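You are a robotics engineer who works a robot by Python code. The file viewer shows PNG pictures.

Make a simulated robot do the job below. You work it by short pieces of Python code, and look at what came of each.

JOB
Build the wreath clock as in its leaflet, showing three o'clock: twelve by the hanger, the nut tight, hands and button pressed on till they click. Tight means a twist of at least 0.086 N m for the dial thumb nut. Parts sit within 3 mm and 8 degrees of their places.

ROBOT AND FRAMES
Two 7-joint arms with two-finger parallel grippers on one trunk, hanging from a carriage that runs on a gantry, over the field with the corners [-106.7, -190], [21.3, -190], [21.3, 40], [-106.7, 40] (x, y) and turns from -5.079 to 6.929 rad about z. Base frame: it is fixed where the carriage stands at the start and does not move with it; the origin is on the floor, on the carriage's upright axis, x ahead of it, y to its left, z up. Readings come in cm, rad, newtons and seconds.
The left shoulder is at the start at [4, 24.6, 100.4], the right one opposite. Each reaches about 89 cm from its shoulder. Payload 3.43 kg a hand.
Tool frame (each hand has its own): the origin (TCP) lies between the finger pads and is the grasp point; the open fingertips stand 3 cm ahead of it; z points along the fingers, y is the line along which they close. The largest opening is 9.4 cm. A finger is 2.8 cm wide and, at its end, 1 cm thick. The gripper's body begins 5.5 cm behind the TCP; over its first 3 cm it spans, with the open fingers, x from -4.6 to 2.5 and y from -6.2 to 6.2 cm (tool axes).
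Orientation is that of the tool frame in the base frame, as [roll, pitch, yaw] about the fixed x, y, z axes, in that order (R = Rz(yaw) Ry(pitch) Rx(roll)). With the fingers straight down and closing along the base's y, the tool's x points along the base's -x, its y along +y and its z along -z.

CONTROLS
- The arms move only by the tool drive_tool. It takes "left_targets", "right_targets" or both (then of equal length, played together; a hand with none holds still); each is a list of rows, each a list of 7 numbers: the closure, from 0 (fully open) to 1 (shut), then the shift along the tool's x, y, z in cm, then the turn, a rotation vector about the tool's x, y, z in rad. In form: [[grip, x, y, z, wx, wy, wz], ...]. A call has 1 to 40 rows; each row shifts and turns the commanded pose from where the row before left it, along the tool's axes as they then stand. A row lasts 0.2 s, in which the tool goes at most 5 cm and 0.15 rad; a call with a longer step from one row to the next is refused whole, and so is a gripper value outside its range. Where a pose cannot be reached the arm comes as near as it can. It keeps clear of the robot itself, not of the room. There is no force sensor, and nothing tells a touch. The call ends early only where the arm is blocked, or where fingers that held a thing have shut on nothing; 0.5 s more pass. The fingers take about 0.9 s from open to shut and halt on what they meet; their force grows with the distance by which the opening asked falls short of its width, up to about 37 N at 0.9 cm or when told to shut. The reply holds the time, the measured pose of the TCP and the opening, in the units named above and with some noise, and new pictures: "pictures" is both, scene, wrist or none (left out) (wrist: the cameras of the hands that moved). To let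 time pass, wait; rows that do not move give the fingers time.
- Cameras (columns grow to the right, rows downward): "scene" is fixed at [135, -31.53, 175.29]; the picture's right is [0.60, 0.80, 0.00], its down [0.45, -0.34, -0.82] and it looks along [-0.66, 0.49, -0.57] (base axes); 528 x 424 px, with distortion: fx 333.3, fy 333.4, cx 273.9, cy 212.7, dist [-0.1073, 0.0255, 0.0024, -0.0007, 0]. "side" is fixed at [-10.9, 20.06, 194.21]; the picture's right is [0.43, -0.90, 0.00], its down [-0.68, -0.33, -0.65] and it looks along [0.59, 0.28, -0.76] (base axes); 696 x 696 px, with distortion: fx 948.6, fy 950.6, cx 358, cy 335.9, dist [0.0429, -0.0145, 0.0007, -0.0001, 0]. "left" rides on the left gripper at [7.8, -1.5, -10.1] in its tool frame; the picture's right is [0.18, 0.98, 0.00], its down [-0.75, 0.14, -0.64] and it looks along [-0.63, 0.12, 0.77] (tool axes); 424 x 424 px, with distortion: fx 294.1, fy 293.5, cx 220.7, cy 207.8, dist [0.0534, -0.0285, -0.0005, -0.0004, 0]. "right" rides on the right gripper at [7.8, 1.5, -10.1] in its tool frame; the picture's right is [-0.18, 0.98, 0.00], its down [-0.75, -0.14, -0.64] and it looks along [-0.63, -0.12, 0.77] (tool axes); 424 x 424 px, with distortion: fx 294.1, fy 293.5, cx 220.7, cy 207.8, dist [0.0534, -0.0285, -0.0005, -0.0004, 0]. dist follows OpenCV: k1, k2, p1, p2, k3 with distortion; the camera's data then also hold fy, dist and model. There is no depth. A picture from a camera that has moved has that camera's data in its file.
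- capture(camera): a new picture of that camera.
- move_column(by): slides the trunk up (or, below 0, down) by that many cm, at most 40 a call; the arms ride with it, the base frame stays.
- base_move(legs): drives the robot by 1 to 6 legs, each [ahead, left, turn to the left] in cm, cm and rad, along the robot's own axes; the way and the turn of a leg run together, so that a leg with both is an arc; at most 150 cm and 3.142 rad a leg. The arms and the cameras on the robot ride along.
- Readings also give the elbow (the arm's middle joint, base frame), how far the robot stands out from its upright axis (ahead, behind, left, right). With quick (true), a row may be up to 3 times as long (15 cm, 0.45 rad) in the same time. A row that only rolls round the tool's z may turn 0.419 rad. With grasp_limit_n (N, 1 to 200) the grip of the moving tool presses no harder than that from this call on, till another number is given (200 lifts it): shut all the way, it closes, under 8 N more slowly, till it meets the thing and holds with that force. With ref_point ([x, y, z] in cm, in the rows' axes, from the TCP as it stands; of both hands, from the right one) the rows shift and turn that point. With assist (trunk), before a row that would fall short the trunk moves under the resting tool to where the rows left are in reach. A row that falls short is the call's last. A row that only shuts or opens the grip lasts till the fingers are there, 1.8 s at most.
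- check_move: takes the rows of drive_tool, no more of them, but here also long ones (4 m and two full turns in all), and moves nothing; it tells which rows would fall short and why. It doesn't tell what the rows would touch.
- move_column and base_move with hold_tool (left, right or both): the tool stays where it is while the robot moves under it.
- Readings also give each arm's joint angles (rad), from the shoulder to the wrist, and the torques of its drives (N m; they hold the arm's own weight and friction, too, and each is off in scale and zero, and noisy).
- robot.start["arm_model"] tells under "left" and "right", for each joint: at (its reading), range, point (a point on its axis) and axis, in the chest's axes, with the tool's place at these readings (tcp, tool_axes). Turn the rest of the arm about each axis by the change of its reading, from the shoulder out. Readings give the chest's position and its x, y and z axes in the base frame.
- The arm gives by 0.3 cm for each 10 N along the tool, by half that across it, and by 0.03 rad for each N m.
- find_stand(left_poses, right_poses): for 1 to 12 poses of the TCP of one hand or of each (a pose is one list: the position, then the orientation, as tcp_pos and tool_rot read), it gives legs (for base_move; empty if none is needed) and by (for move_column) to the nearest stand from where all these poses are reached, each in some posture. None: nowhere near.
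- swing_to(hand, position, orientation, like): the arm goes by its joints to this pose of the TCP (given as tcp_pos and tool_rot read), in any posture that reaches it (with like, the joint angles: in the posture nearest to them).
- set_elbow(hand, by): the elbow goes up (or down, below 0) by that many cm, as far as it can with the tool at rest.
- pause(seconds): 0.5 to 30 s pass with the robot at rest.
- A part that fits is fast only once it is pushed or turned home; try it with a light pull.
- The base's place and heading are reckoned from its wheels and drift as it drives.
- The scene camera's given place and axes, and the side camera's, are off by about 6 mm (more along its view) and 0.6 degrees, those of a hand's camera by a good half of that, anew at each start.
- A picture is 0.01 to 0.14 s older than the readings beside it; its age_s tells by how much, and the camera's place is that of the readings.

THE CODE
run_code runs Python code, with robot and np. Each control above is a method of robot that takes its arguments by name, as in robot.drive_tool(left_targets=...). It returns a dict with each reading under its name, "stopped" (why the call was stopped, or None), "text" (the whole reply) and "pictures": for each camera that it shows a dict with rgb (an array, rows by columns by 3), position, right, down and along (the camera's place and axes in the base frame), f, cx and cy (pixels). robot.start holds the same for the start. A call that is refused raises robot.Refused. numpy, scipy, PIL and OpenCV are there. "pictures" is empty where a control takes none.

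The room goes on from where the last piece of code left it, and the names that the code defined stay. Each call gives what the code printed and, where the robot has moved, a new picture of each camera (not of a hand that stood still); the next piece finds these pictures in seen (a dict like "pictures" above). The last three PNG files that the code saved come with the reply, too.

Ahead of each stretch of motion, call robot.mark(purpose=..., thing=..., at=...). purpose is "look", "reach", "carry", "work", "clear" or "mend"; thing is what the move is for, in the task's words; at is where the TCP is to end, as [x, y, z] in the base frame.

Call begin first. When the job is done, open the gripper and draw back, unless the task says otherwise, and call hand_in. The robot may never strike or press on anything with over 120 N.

Request:
begin()

```text
The code runs in /workdir/runs/start0.
t: 0.0
left_tcp_pos: [32.24, 44.83, 121.1]
left_tool_rot: [-3.141, 0.0, 3.141]
left_width: 9.43
left_joint angles: [2.833, -0.223, 2.257, 1.445, -1.339, 1.96, 0.977]
left_joint torques: [13.75, -1.05, -1.63, -7.16, -0.07, 0.22, -0.04]
left_elbow: [15.94, 19.69, 131.74]
right_tcp_pos: [42.77, -34.54, 114.1]
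right_tool_rot: [-3.141, 0.0, 3.14]
right_width: 9.37
right_joint angles: [2.93, -0.094, 2.503, 1.506, 1.318, 1.363, -2.445]
right_joint torques: [12.8, -1.43, -1.43, -8.91, -0.14, 0.17, 0.03]
right_elbow: [13.73, -23.39, 132.83]
trunk travel left (down, up): [-39.7, 38.4]
robot x, y, heading: [0.19, 0.17, 0.005]
stands out: [48.3, 9.4, 51.1, 45.2]
chest position: [-0.01, 0.02, 100.48]
chest axes: [[1.0, 0.0, 0.0], [0.0, 1.0, 0.0], [0.0, 0.0, 1.0]]
at 0 s; pictures: scene, right, left, side
```

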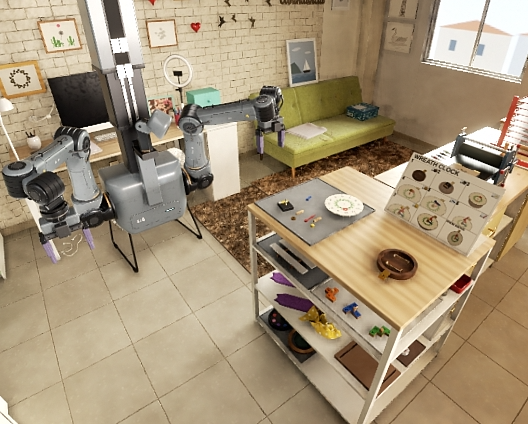

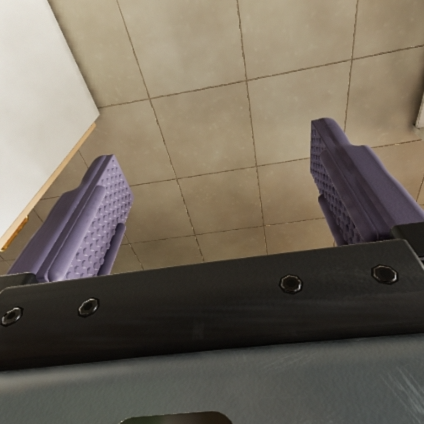

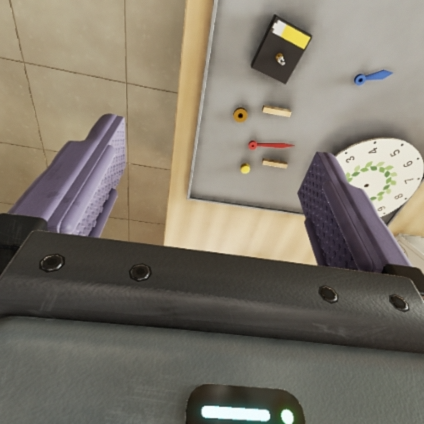

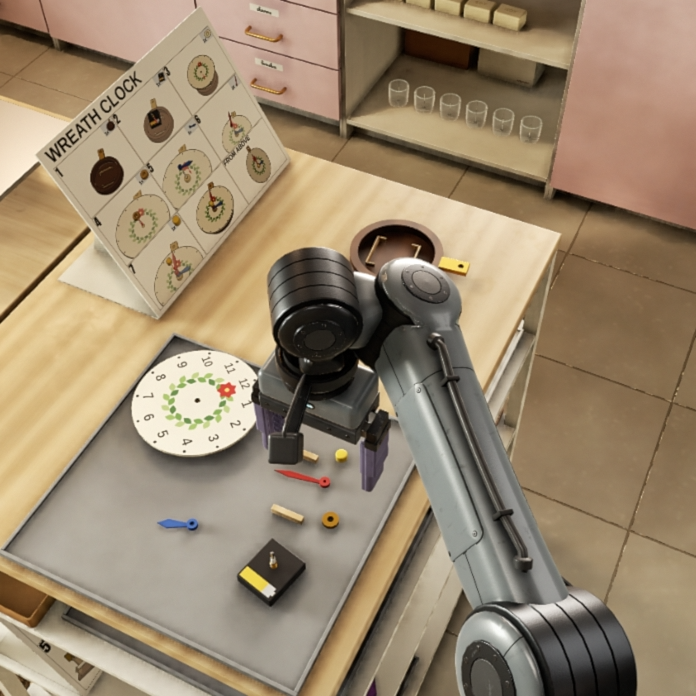

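```python
import cv2, os
from PIL import Image
print(robot.start.keys())
print(robot.start['arm_model'])
P=robot.start['pictures']
for k in P:
    print(k,{a:b for a,b in P[k].items() if a!='rgb'})
def crop(p,box,s,name):
    im=p['rgb'] if isinstance(p,dict) else p
    x0,y0,x1,y1=box
    c=cv2.resize(np.ascontiguousarray(im[y0:y1,x0:x1]),None,fx=s,fy=s,interpolation=cv2.INTER_CUBIC)
    Image.fromarray(c).save(name)
crop(P['side'],(20,0,310,330),4,'a.png')
crop(P['scene'],(370,140,520,270),8,'b.png')
crop(P['side'],(110,330,410,630),4,'c.png')
```

```text
dict_keys(['stopped', 'text', 't', 'left_tcp_pos', 'left_tool_rot', 'left_width', 'left_joint angles', 'left_joint torques', 'left_elbow', 'right_tcp_pos', 'right_tool_rot', 'right_width', 'right_joint angles', 'right_joint torques', 'right_elbow', 'trunk travel left (down, up)', 'robot x, y, heading', 'stands out', 'chest position', 'chest axes', 'pictures', 'arm_model'])
{'left': {'at': [2.83197, -0.22375, 2.25636, 1.44461, -1.33849, 1.96035, 0.97704], 'range': [[-1.15192, 2.96706], [-0.40143, 2.56563], [-2.56563, 2.56563], [0.03491, 2.51327], [-1.46608, 1.46608], [-2.00713, 2.00713], [-3.00197, 3.00197]], 'point': [[4.0, 17.32, 0.0], [4.0, 24.62, 0.0], [7.02, 22.36, 9.44], [16.11, 19.46, 31.38], [36.24, 38.88, 36.75], [32.19, 44.87, 39.72], [32.2, 44.87, 34.22]], 'axis': [[0.0, -1.0, 0.0], [-0.9525, 0.0, 0.3047], [-0.2971, 0.2219, -0.9287], [-0.6944, 0.6174, 0.3696], [-0.2122, 0.3151, -0.925], [-0.8289, -0.5594, -0.0004], [-0.0002, -0.0003, 1.0]], 'slides': [False, False, False, False, False, False, False], 'tcp': [32.2, 44.88, 20.72], 'tool_axes': [[-1.0, 0.0002, -0.0002], [0.0002, 1.0, 0.0003], [0.0002, 0.0003, -1.0]]}, 'right': {'at': [2.92971, -0.0946, 2.5035, 1.50709, 1.31703, 1.36328, -2.44608], 'range': [[-1.15192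, 2.96706], [-0.40143, 2.56563], [-2.56563, 2.56563], [0.03491, 2.51327], [-1.46608, 1.46608], [-2.00713, 2.00713], [-3.00197, 3.00197]], 'point': [[4.0, -17.32, 0.0], [4.0, -24.62, 0.0], [6.13, -23.66, 9.89], [13.58, -23.27, 32.62], [36.97, -39.44, 34.22], [42.84, -34.54, 32.61], [42.84, -34.54, 27.11]], 'axis': [[0.0, -1.0, 0.0], [0.9776, 0.0, -0.2103], [0.2093, 0.0945, 0.9733], [0.5664, 0.7996, -0.1995], [0.1581, 0.1321, 0.9785], [-0.6407, 0.7678, -0.0002], [0.0001, -0.0001, -1.0]], 'slides': [False, False, False, False, False, False, False], 'tcp': [42.85, -34.54, 13.61], 'tool_axes': [[-1.0, 0.0001, -0.0001], [0.0001, 1.0, -0.0001], [0.0001, -0.0001, -1.0]]}}
scene {'position': array([135.  , -31.53, 175.29]), 'right': array([0.597 , 0.8022, 0.    ]), 'down': array([ 0.4541, -0.3379, -0.8244]), 'along': array([-0.6613,  0.4922, -0.566 ]), 'f': 333.3, 'cx': 273.9, 'cy': 212.7, 'fy': 333.4, 'dist': array([-0.1073,  0.0255,  0.0024, -0.0007,  0.    ]), 'model': 'radial', 'age_s': 0.055}
right {'position': array([ 35.16, -33.06, 124.17]), 'right': array([ 0.1851,  0.9827, -0.0011]), 'down': array([ 0.7531, -0.1411,  0.6426]), 'along': array([ 0.6313, -0.1198, -0.7662]), 'f': 294.1, 'cx': 220.7, 'cy': 207.8, 'fy': 293.5, 'dist': array([ 0.0534, -0.0285, -0.0005, -0.0004,  0.    ]), 'model': 'radial', 'age_s': 0.03}
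left {'position': array([ 24.37,  43.41, 131.33]), 'right': array([-1.842e-01,  9.828e-01,  7.000e-04]), 'down': array([0.7541, 0.1409, 0.6414]), 'along': array([ 0.6303,  0.1186, -0.7672]), 'f': 294.1, 'cx': 220.7, 'cy': 207.8, 'fy': 293.5, 'dist': array([ 0.0534, -0.0285, -0.0005, -0.0004,  0.    ]), 'model': 'radial', 'age_s': 0.034}
side {'position': array([-10.9 ,  20.06, 194.21]), 'right': array([ 0.4344, -0.9007,  0.    ]), 'down': array([-0.6818, -0.3288, -0.6534]), 'along': array([ 0.5886,  0.2839, -0.757 ]), 'f': 948.6, 'cx': 358.0, 'cy': 335.9, 'fy': 950.6, 'dist': array([ 0.0429, -0.0145,  0.0007, -0.0001,  0.    ]), 'model': 'radial', 'age_s': 0.031}
at 0 s; pictures: a.png, b.png, c.png
```

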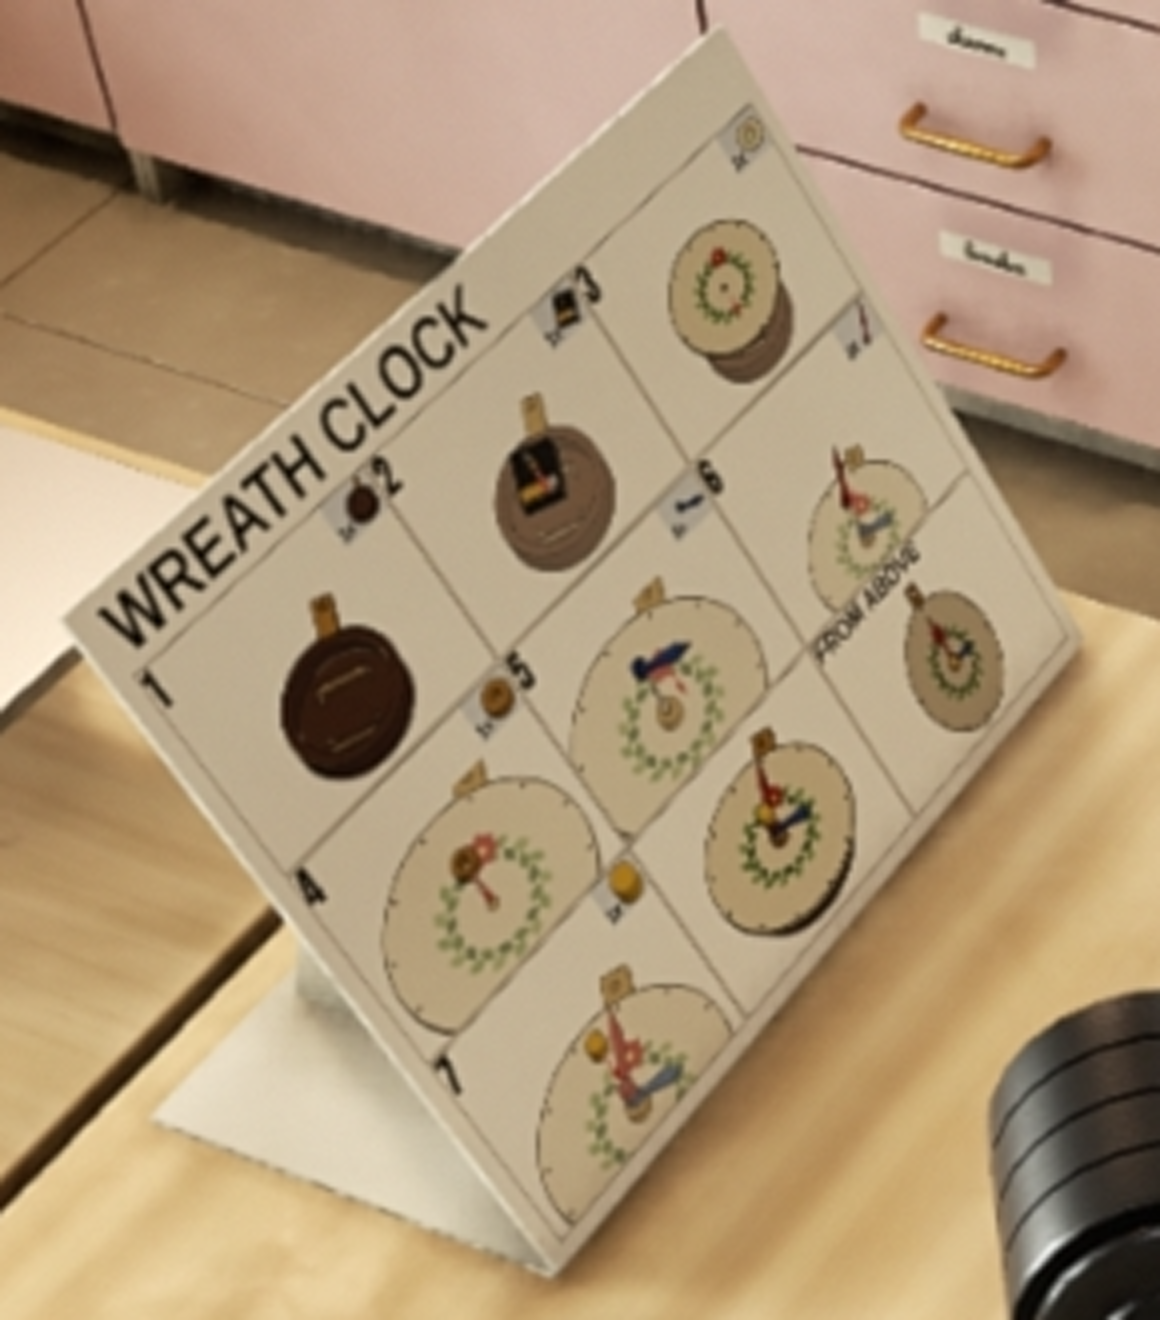

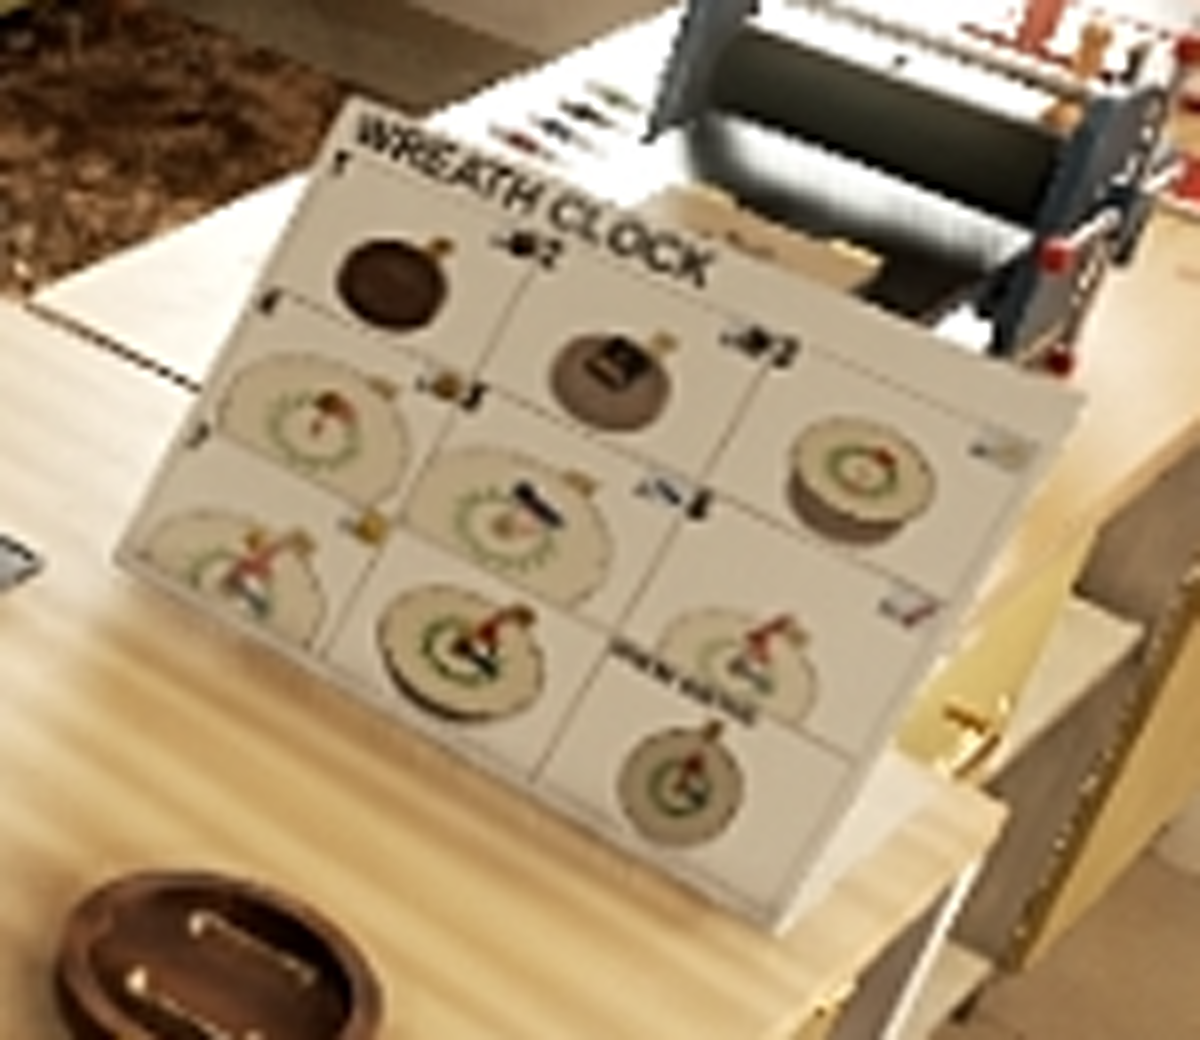

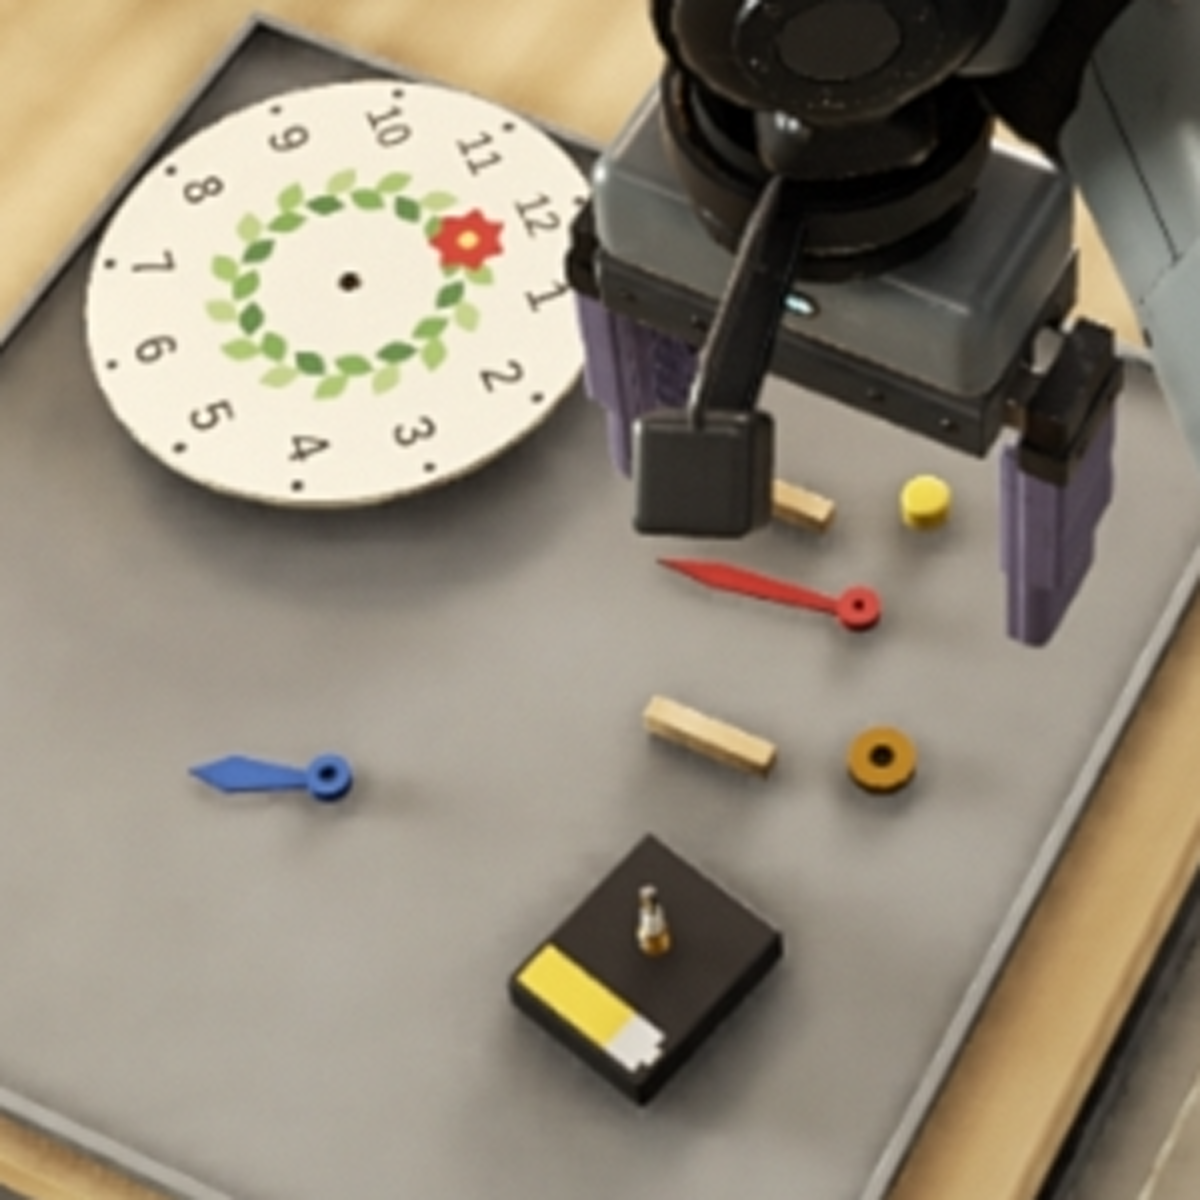

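```python
def avg(cam,n=8):
    ims=[];ps=[]
    for i in range(n):
        r=robot.capture(camera=cam)
        p=r['pictures'][cam]; ims.append(p['rgb'].astype(np.float32)); ps.append(p)
    q=dict(p); q['f32']=np.mean(ims,0); q['rgb']=np.clip(q['f32']+0.5,0,255).astype(np.uint8)
    for k in ['position','right','down','along']:
        q[k]=np.mean([np.array(x[k],float) for x in ps],0)
    q['reply']=r
    return q
S0=avg('side');C0=avg('scene');L0=avg('left')
print(S0['reply']['text'])
def rect(p,quad,W,H,name):
    M=cv2.getPerspectiveTransform(np.float32(quad),np.float32([[0,0],[W,0],[W,H],[0,H]]))
    o=cv2.warpPerspective(p['rgb'],M,(W,H),flags=cv2.INTER_LANCZOS4)
    Image.fromarray(o).save(name)
rect(S0,[[20+68/4,620/4],[20+722/4,28/4],[20+1080/4,640/4],[20+560/4,1262/4]],1500,1150,'a.png')
rect(C0,[[370+350/8,140+97/8],[370+1085/8,140+397/8],[370+775/8,140+925/8],[370+113/8,140+560/8]],1200,920,'b.png')
crop(L0,(180,0,424,244),5,'c.png')
```

```text
taken
at 0 s; pictures: a.png, b.png, c.png
```

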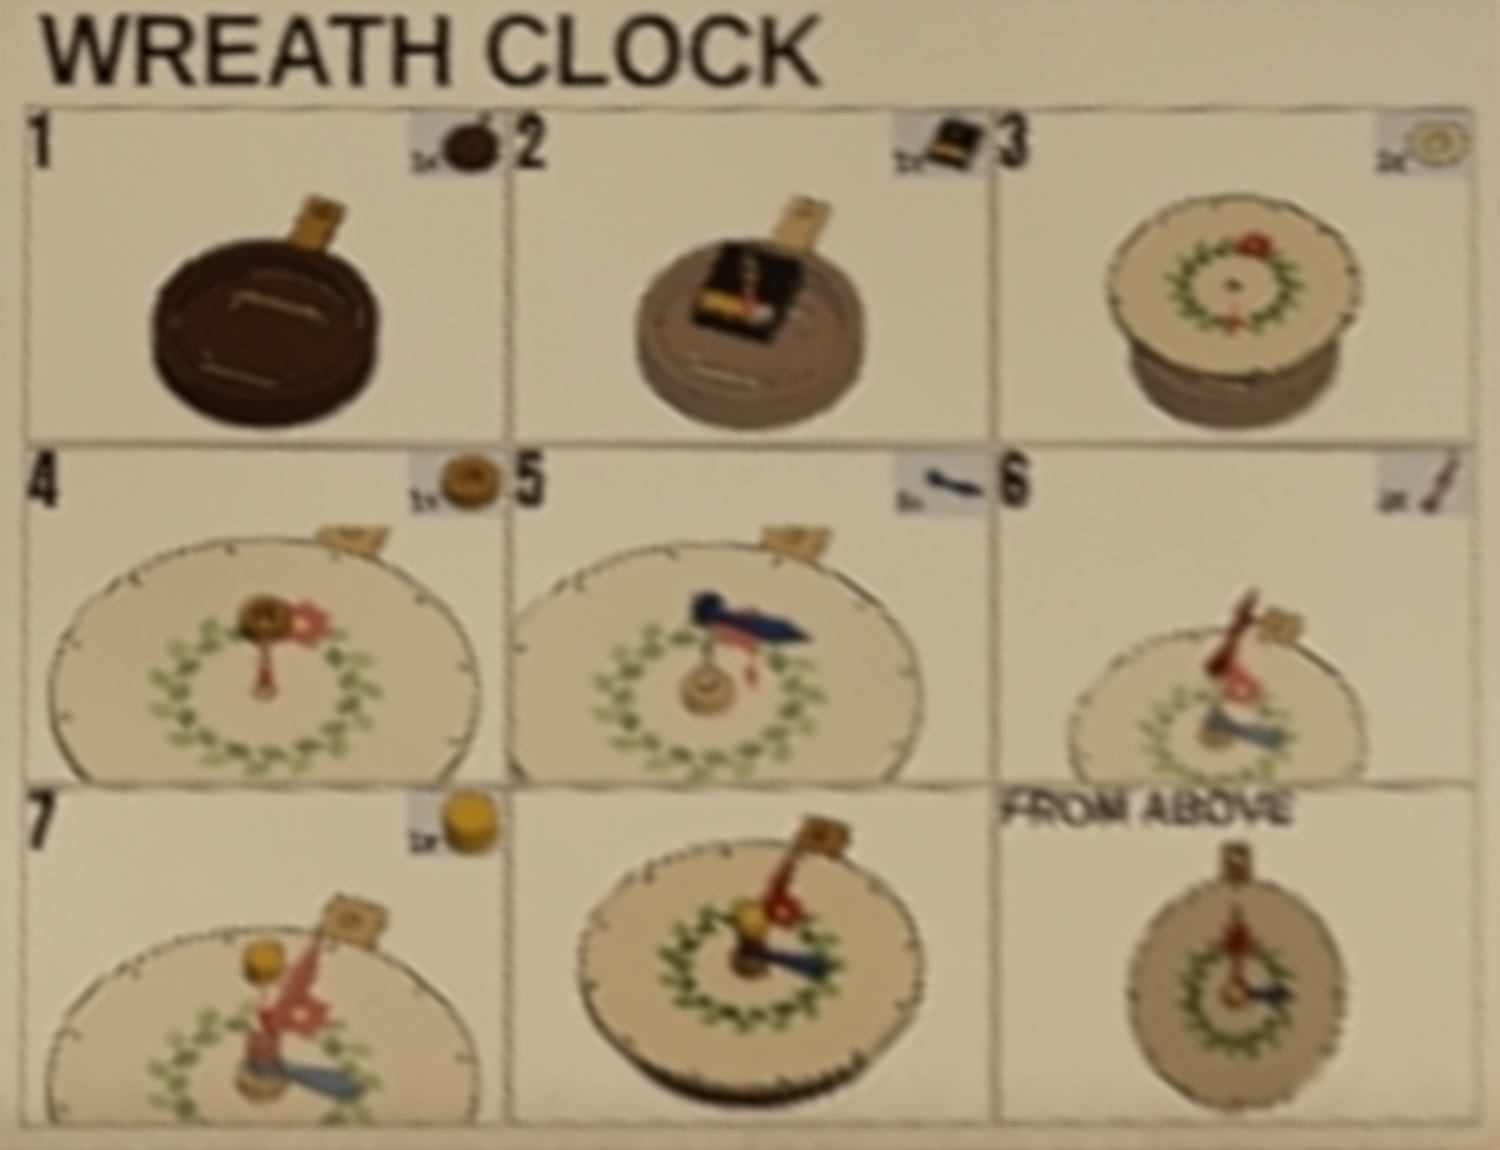

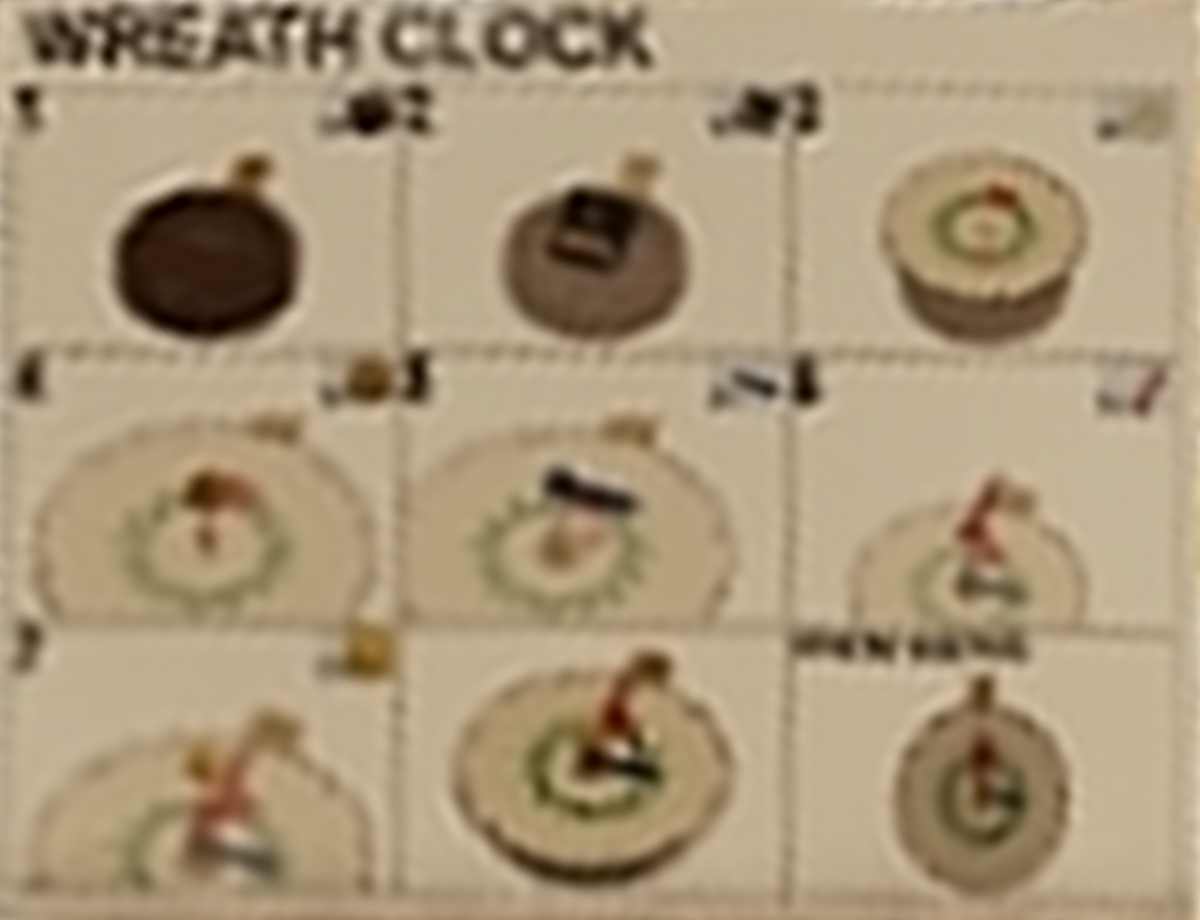

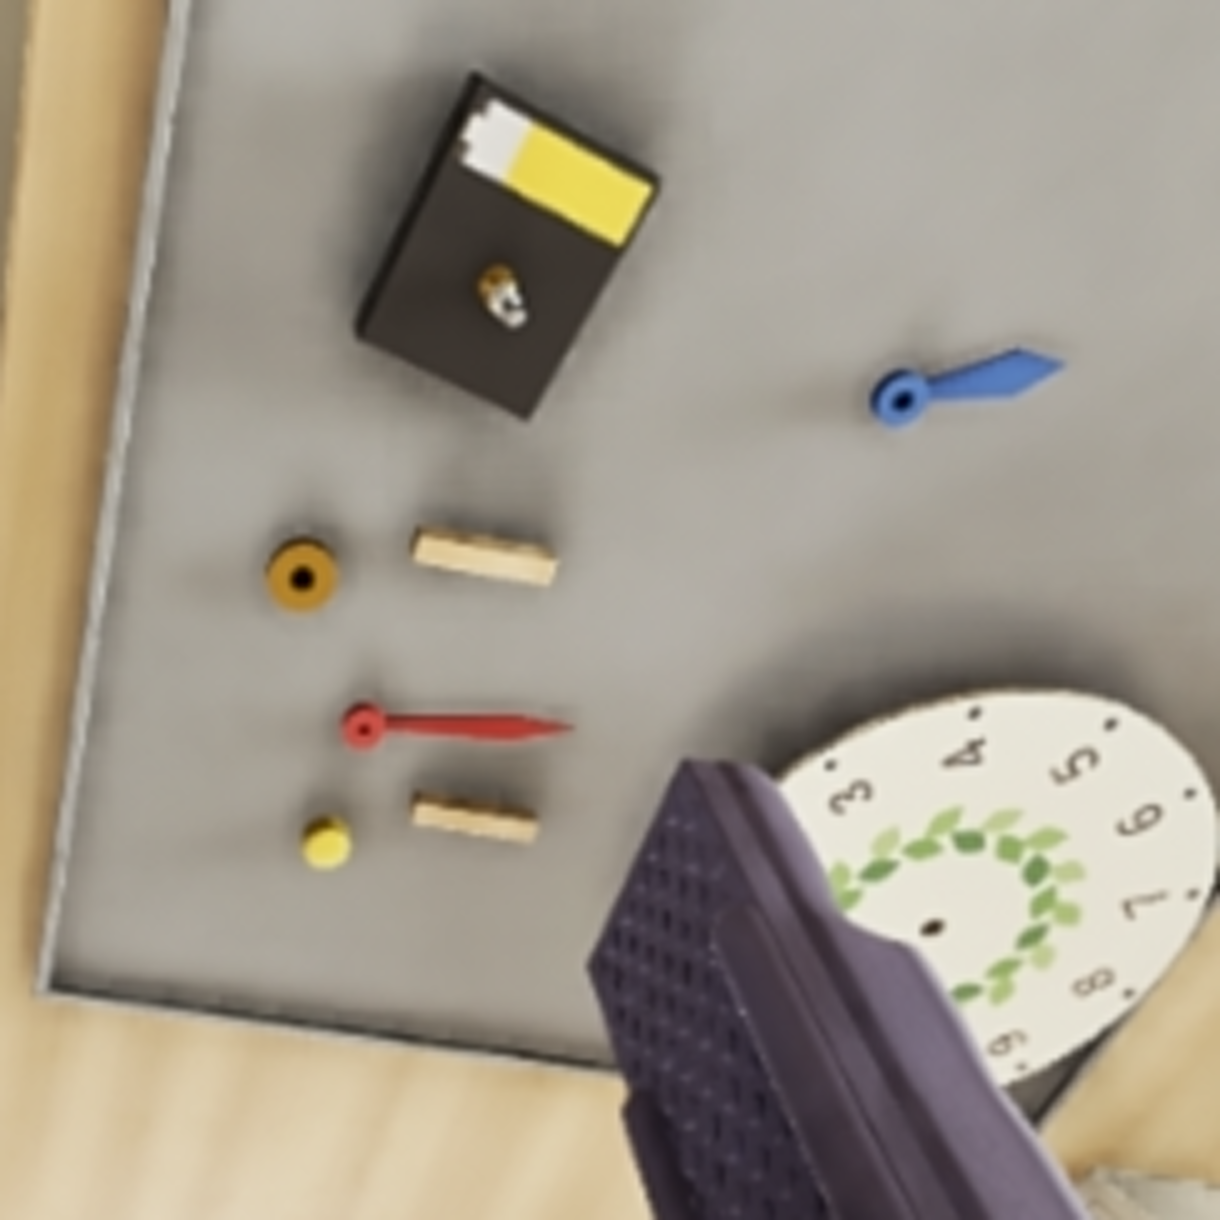

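```python
from scipy.spatial.transform import Rotation as Rot
from scipy.optimize import least_squares
np.set_printoptions(precision=3,suppress=True,linewidth=160)
def Kof(p): return np.array([[p['f'],0,p['cx']],[0,p['fy'],p['cy']],[0,0,1.]])
def Rof(p):
    R=np.array([p['right'],p['down'],p['along']],float).T
    u,s,vt=np.linalg.svd(R); return u@vt
def ray(p,uv):
    n=cv2.undistortPointsIter(np.array([[uv]],np.float64),Kof(p),np.array(p['dist'],float),None,None,(3,50,1e-9))[0,0]
    d=Rof(p)@np.array([n[0],n[1],1.]); return np.array(p['position'],float),d/np.linalg.norm(d)
def proj(p,X):
    X=np.atleast_2d(np.array(X,float)); Xc=(X-np.array(p['position']))@Rof(p)
    x=Xc[:,0]/Xc[:,2];y=Xc[:,1]/Xc[:,2];k1,k2,p1,p2,k3=p['dist'];r2=x*x+y*y
    r2c=np.minimum(r2,2.0)
    f=1+k1*r2c+k2*r2c*r2c
    xd=x*f+2*p1*x*y+p2*(r2+2*x*x); yd=y*f+p1*(r2+2*y*y)+2*p2*x*y
    return np.stack([p['f']*xd+p['cx'],p['fy']*yd+p['cy']],1)
def onz(p,uv,z):
    o,d=ray(p,uv); return o+d*(z-o[2])/d[2]
def tri(obs):
    A=np.zeros((3,3));b=np.zeros(3);rs=[ray(p,uv) for p,uv in obs]
    for o,d in rs:
        M=np.eye(3)-np.outer(d,d);A+=M;b+=M@o
    X=np.linalg.solve(A,b)
    return X,[round(float(np.linalg.norm(np.cross(X-o,d))),2) for o,d in rs]
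def cp(box,s,u,v): return (box[0]+(u+0.5)/s-0.5,box[1]+(v+0.5)/s-0.5)
sb=lambda u,v:cp((110,330),4,u,v)
lb=lambda u,v:cp((180,0),5,u,v)
pts={'dialhole':((349,281),(932,928)),'nut':((881,755),(302,578)),'red':((858,605),(364,729)),'redtip':((657,561),(574,727)),
'blue':((328,773),(902,400)),'bluetip':((190,771),(1066,364)),'btn':((925,494),(327,848)),'shaft':((648,890),(517,318)),
'm1':((650,833),(528,420)),'m2':((783,935),(361,335)),'m3':((643,1083),(483,82)),'m4':((510,983),(660,183)),
'd3':((430,467),(830,765)),'d4':((297,485),(975,713)),'d5':((180,447),(1111,724)),'d6':((112,364),(1190,793)),'d7':((110,263),(1193,893)),'d8':((171,171),(1129,993)),
'stickA':((710,728),(485,560))}
for k,(a,b) in pts.items():
    print(k,*tri([(S0,sb(*a)),(L0,lb(*b))]))
crop(C0,(245,170,385,255),9,'a.png')
crop(C0,(360,235,440,295),14,'b.png')
crop(S0,(335,200,485,300),8,'c.png')
```

```text
dialhole [50.853 75.071 87.688] [0.55, 0.55]
nut [39.781 48.656 93.079] [0.4, 0.4]
red [43.189 51.148 94.588] [0.48, 0.48]
redtip [ 36.199  52.848 106.143] [0.13, 0.13]
blue [32.912 63.45  91.544] [0.32, 0.32]
bluetip [31.72  67.953 90.046] [0.34, 0.34]
btn [51.182 52.711 88.311] [0.63, 0.63]
shaft [31.675 51.585 96.465] [0.09, 0.09]
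m1 [34.16  53.042 94.507] [0.08, 0.08]
m2 [33.665 48.734 92.587] [0.31, 0.31]
m3 [28.179 50.234 92.141] [0.19, 0.19]
m4 [29.241 55.022 92.182] [0.01, 0.01]
d3 [43.168 66.228 92.044] [0.53, 0.53]
d4 [41.122 70.059 91.309] [0.52, 0.52]
d5 [41.082 74.719 90.558] [0.53, 0.53]
d6 [43.244 79.116 89.776] [0.57, 0.57]
d7 [47.141 82.135 89.024] [0.58, 0.58]
d8 [51.926 83.08  88.289] [0.55, 0.55]
stickA [36.827 52.428 96.783] [0.14, 0.14]
at 0 s; pictures: a.png, b.png, c.png
```

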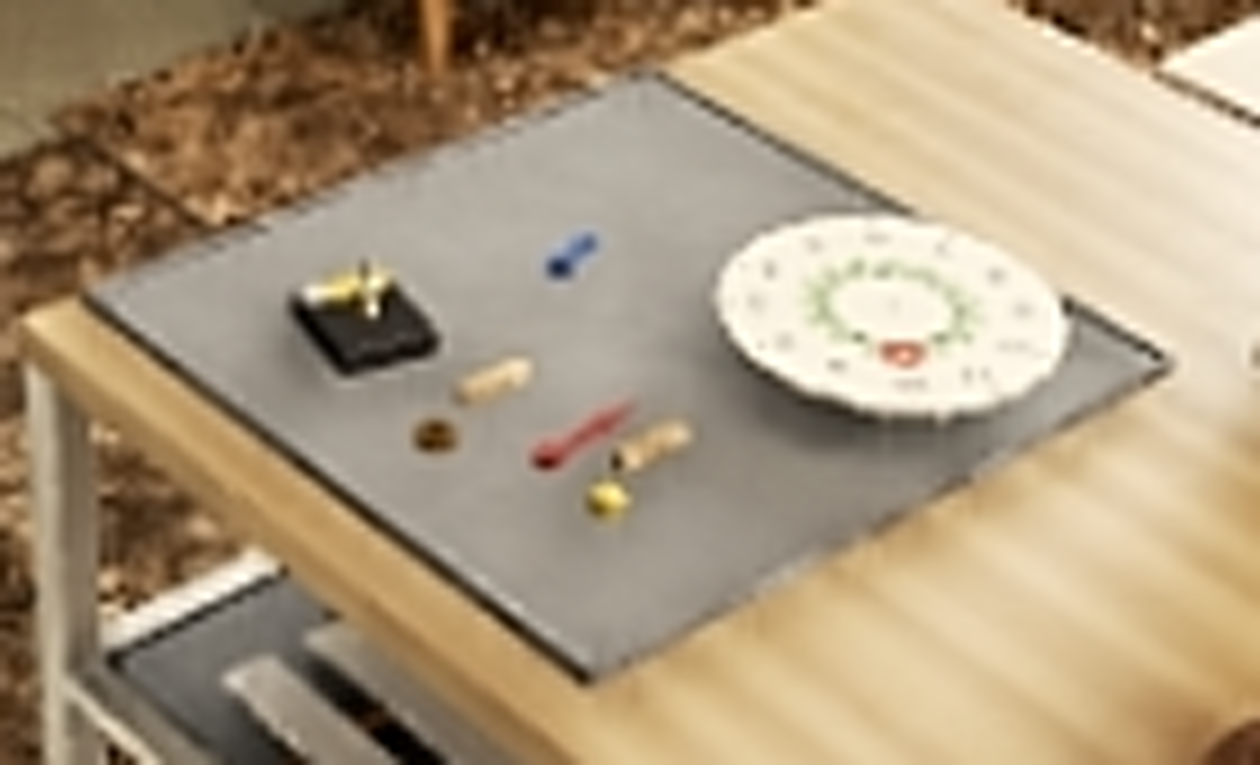

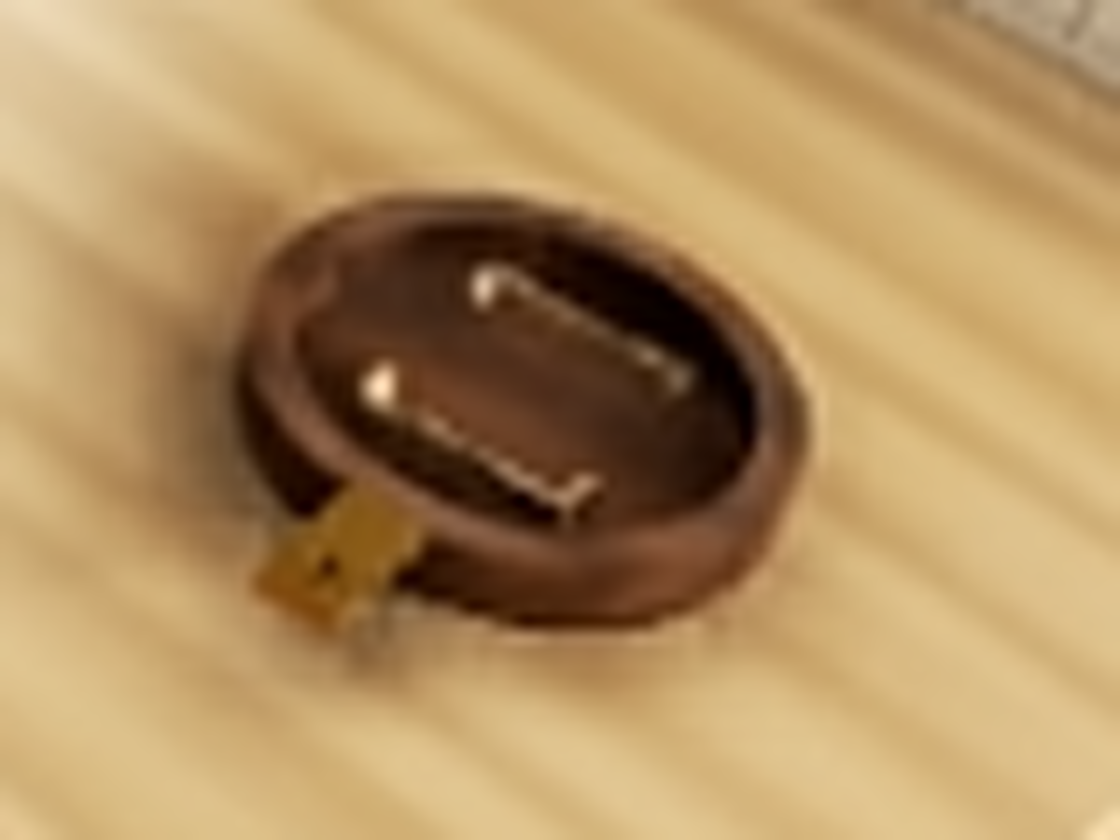

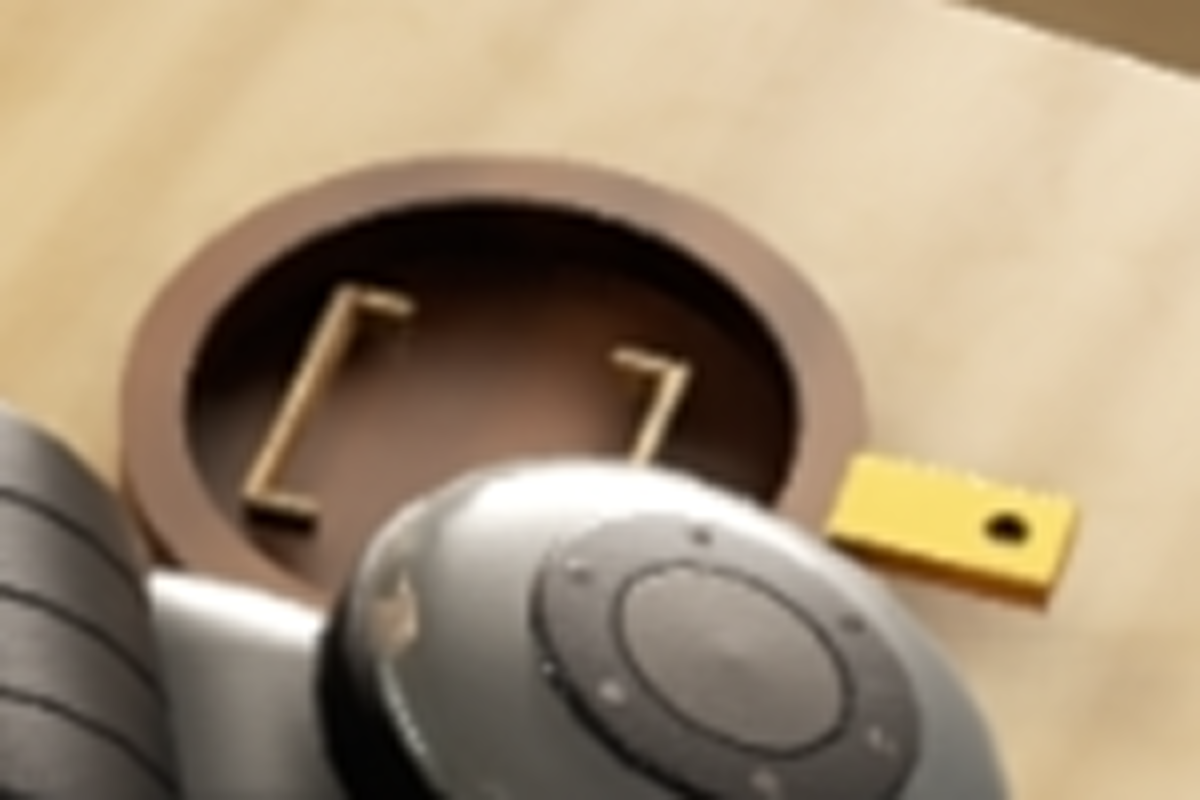

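```python
cb=lambda u,v:cp((245,170),9,u,v)
cb2=lambda u,v:cp((360,235),14,u,v)
sb2=lambda u,v:cp((335,200),8,u,v)
O={}
for k,(a,b) in pts.items(): O[k]={'S':sb(*a),'L':lb(*b)}
for k,c in {'dialhole':(893,305),'nut':(435,432),'red':(546,452),'redtip':(640,402),'blue':(560,262),'bluetip':(600,235),'btn':(608,493),'shaft':(365,262),'stickA':(494,375),'m1':(440,338),'m2':(345,358),'m3':(291,298)}.items(): O[k]['C']=cb(*c)
O['flower']={'S':sb(467,239),'C':cb(902,354)}
O['trayA']={'L':lb(42,992),'C':cb(592,678)}
O['trayB']={'S':sb(256,15),'C':cb(1172,360)}
O['trayC']={'S':(296,693),'C':cb(85,293)}
O['trayD']={'S':(1,551),'C':cb(645,68)}
O['hang']={'S':sb2(1008,527),'C':cb2(327,566)}
O['b1']={'S':sb2(347,290),'C':cb2(685,372)}
O['b2']={'S':sb2(252,497),'C':cb2(495,270)}
O['b3']={'S':sb2(683,368),'C':cb2(565,507)}
for k in ['m1','m2','m3']: del O[k]['C']
def pert(p,x):
    q=dict(p); R=Rot.from_rotvec(x[3:6]).as_matrix()@Rof(p)
    q['position']=np.array(p['position'])+x[:3]; q['right'],q['down'],q['along']=R.T; return q
base={'S':S0,'C':C0,'L':L0}
names=list(O)
X0=np.array([tri([(base[c],uv) for c,uv in O[k].items()])[0] for k in names])
def res(x):
    cams={c:pert(base[c],x[6*i:6*i+6]) for i,c in enumerate('SCL')}
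    X=x[18:].reshape(-1,3); r=[]
    for k,Xk in zip(names,X):
        for c,uv in O[k].items(): r+=list((proj(cams[c],Xk)[0]-uv)/0.5)
    for i,s in enumerate([1,1,0.6]): r+=list(x[6*i:6*i+3]/(0.5*s))+list(x[6*i+3:6*i+6]/(0.008*s))
    zs=[X[names.index(k)][2] for k in ['dialhole','d3','d4','d5','d6','d7','d8','flower']]
    r+=list((np.array(zs)-np.mean(zs))/0.05)
    zs=[X[names.index(k)][2] for k in ['m1','m2','m3','m4']]
    r+=list((np.array(zs)-np.mean(zs))/0.05)
    zs=[X[names.index(k)][2] for k in ['trayA','trayB','trayC','trayD']]
    r+=list((np.array(zs)-np.mean(zs))/0.05)
    return np.array(r)
sol=least_squares(res,np.r_[np.zeros(18),X0.ravel()],loss='soft_l1')
print(sol.cost,sol.x[:18].reshape(3,6))
XW=dict(zip(names,sol.x[18:].reshape(-1,3)))
for k in names: print(k,XW[k])
Sx=pert(S0,sol.x[:6]);Cx=pert(C0,sol.x[6:12]);Lx=pert(L0,sol.x[12:18])
def ortho(p,x0,x1,y0,y1,z,ppc,name=None,grid=1):
    # picture: up=+x, left=+y
    xs=x1-(np.arange(int((x1-x0)*ppc))+0.5)/ppc; ys=y1-(np.arange(int((y1-y0)*ppc))+0.5)/ppc
    Y,Xg=np.meshgrid(ys,xs); uv=proj(p,np.stack([Xg.ravel(),Y.ravel(),np.full(Xg.size,z)],1)).astype(np.float32)
    o=cv2.remap(p['rgb'],uv[:,0].reshape(Xg.shape),uv[:,1].reshape(Xg.shape),cv2.INTER_CUBIC)
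    if grid:
        g=o.copy()
        for x in np.arange(np.ceil(x0/grid)*grid,x1,grid):
            v=int((x1-x)*ppc); cv2.line(g,(0,v),(o.shape[1],v),(0,255,255),1); cv2.putText(o,'%g'%x,(2,v-2),0,0.5,(255,0,255),1);cv2.putText(g,'%g'%x,(2,v-2),0,0.5,(255,0,255),1)
        for y in np.arange(np.ceil(y0/grid)*grid,y1,grid):
            u=int((y1-y)*ppc); cv2.line(g,(u,0),(u,o.shape[0]),(0,255,255),1); cv2.putText(o,'%g'%y,(u+2,12),0,0.5,(255,0,255),1);cv2.putText(g,'%g'%y,(u+2,12),0,0.5,(255,0,255),1)
        o=cv2.addWeighted(o,0.75,g,0.25,0)
    if name: Image.fromarray(o).save(name)
    return o
```

```text
12.44891754027369 [[-1.02  -0.233  0.576 -0.001 -0.    -0.001]
 [-0.197  0.137 -0.501 -0.005 -0.006 -0.013]
 [ 0.349  0.029 -0.008 -0.    -0.008  0.004]]
dialhole [50.468 74.68  88.396]
nut [42.682 49.948 86.692]
red [47.378 53.191 86.681]
redtip [46.372 60.336 85.957]
blue [34.507 65.737 86.486]
bluetip [32.911 70.098 85.87 ]
btn [52.06  53.042 86.986]
shaft [33.432 53.062 90.89 ]
m1 [36.734 55.121 87.287]
m2 [35.446 49.761 87.284]
m3 [29.288 51.286 87.293]
m4 [30.474 56.511 87.28 ]
d3 [45.003 68.09  88.398]
d4 [42.454 71.714 88.398]
d5 [42.045 76.1   88.4  ]
d6 [43.899 80.101 88.399]
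d7 [47.481 82.638 88.399]
d8 [51.873 83.049 88.4  ]
stickA [40.995 55.294 86.988]
flower [53.82  71.937 88.396]
trayA [61.085 43.82  86.228]
trayB [60.878 85.66  86.231]
trayC [21.304 43.479 86.244]
trayD [20.982 85.25  86.238]
hang [91.429 51.395 88.131]
b1 [92.639 66.371 87.347]
b2 [86.616 65.688 87.094]
b3 [93.641 59.289 87.241]
at 0 s; pictures: none, as the robot has not moved
```

```python
ortho(Sx,26,62,45,86,86.6,32,'a.png',2)
ortho(Sx,80,100,48,72,88.1,50,'b.png',1)
ortho(Lx,26,56,45,73,86.6,42,'c.png',1)
```

```text
at 0 s; pictures: a.png, b.png, c.png
```

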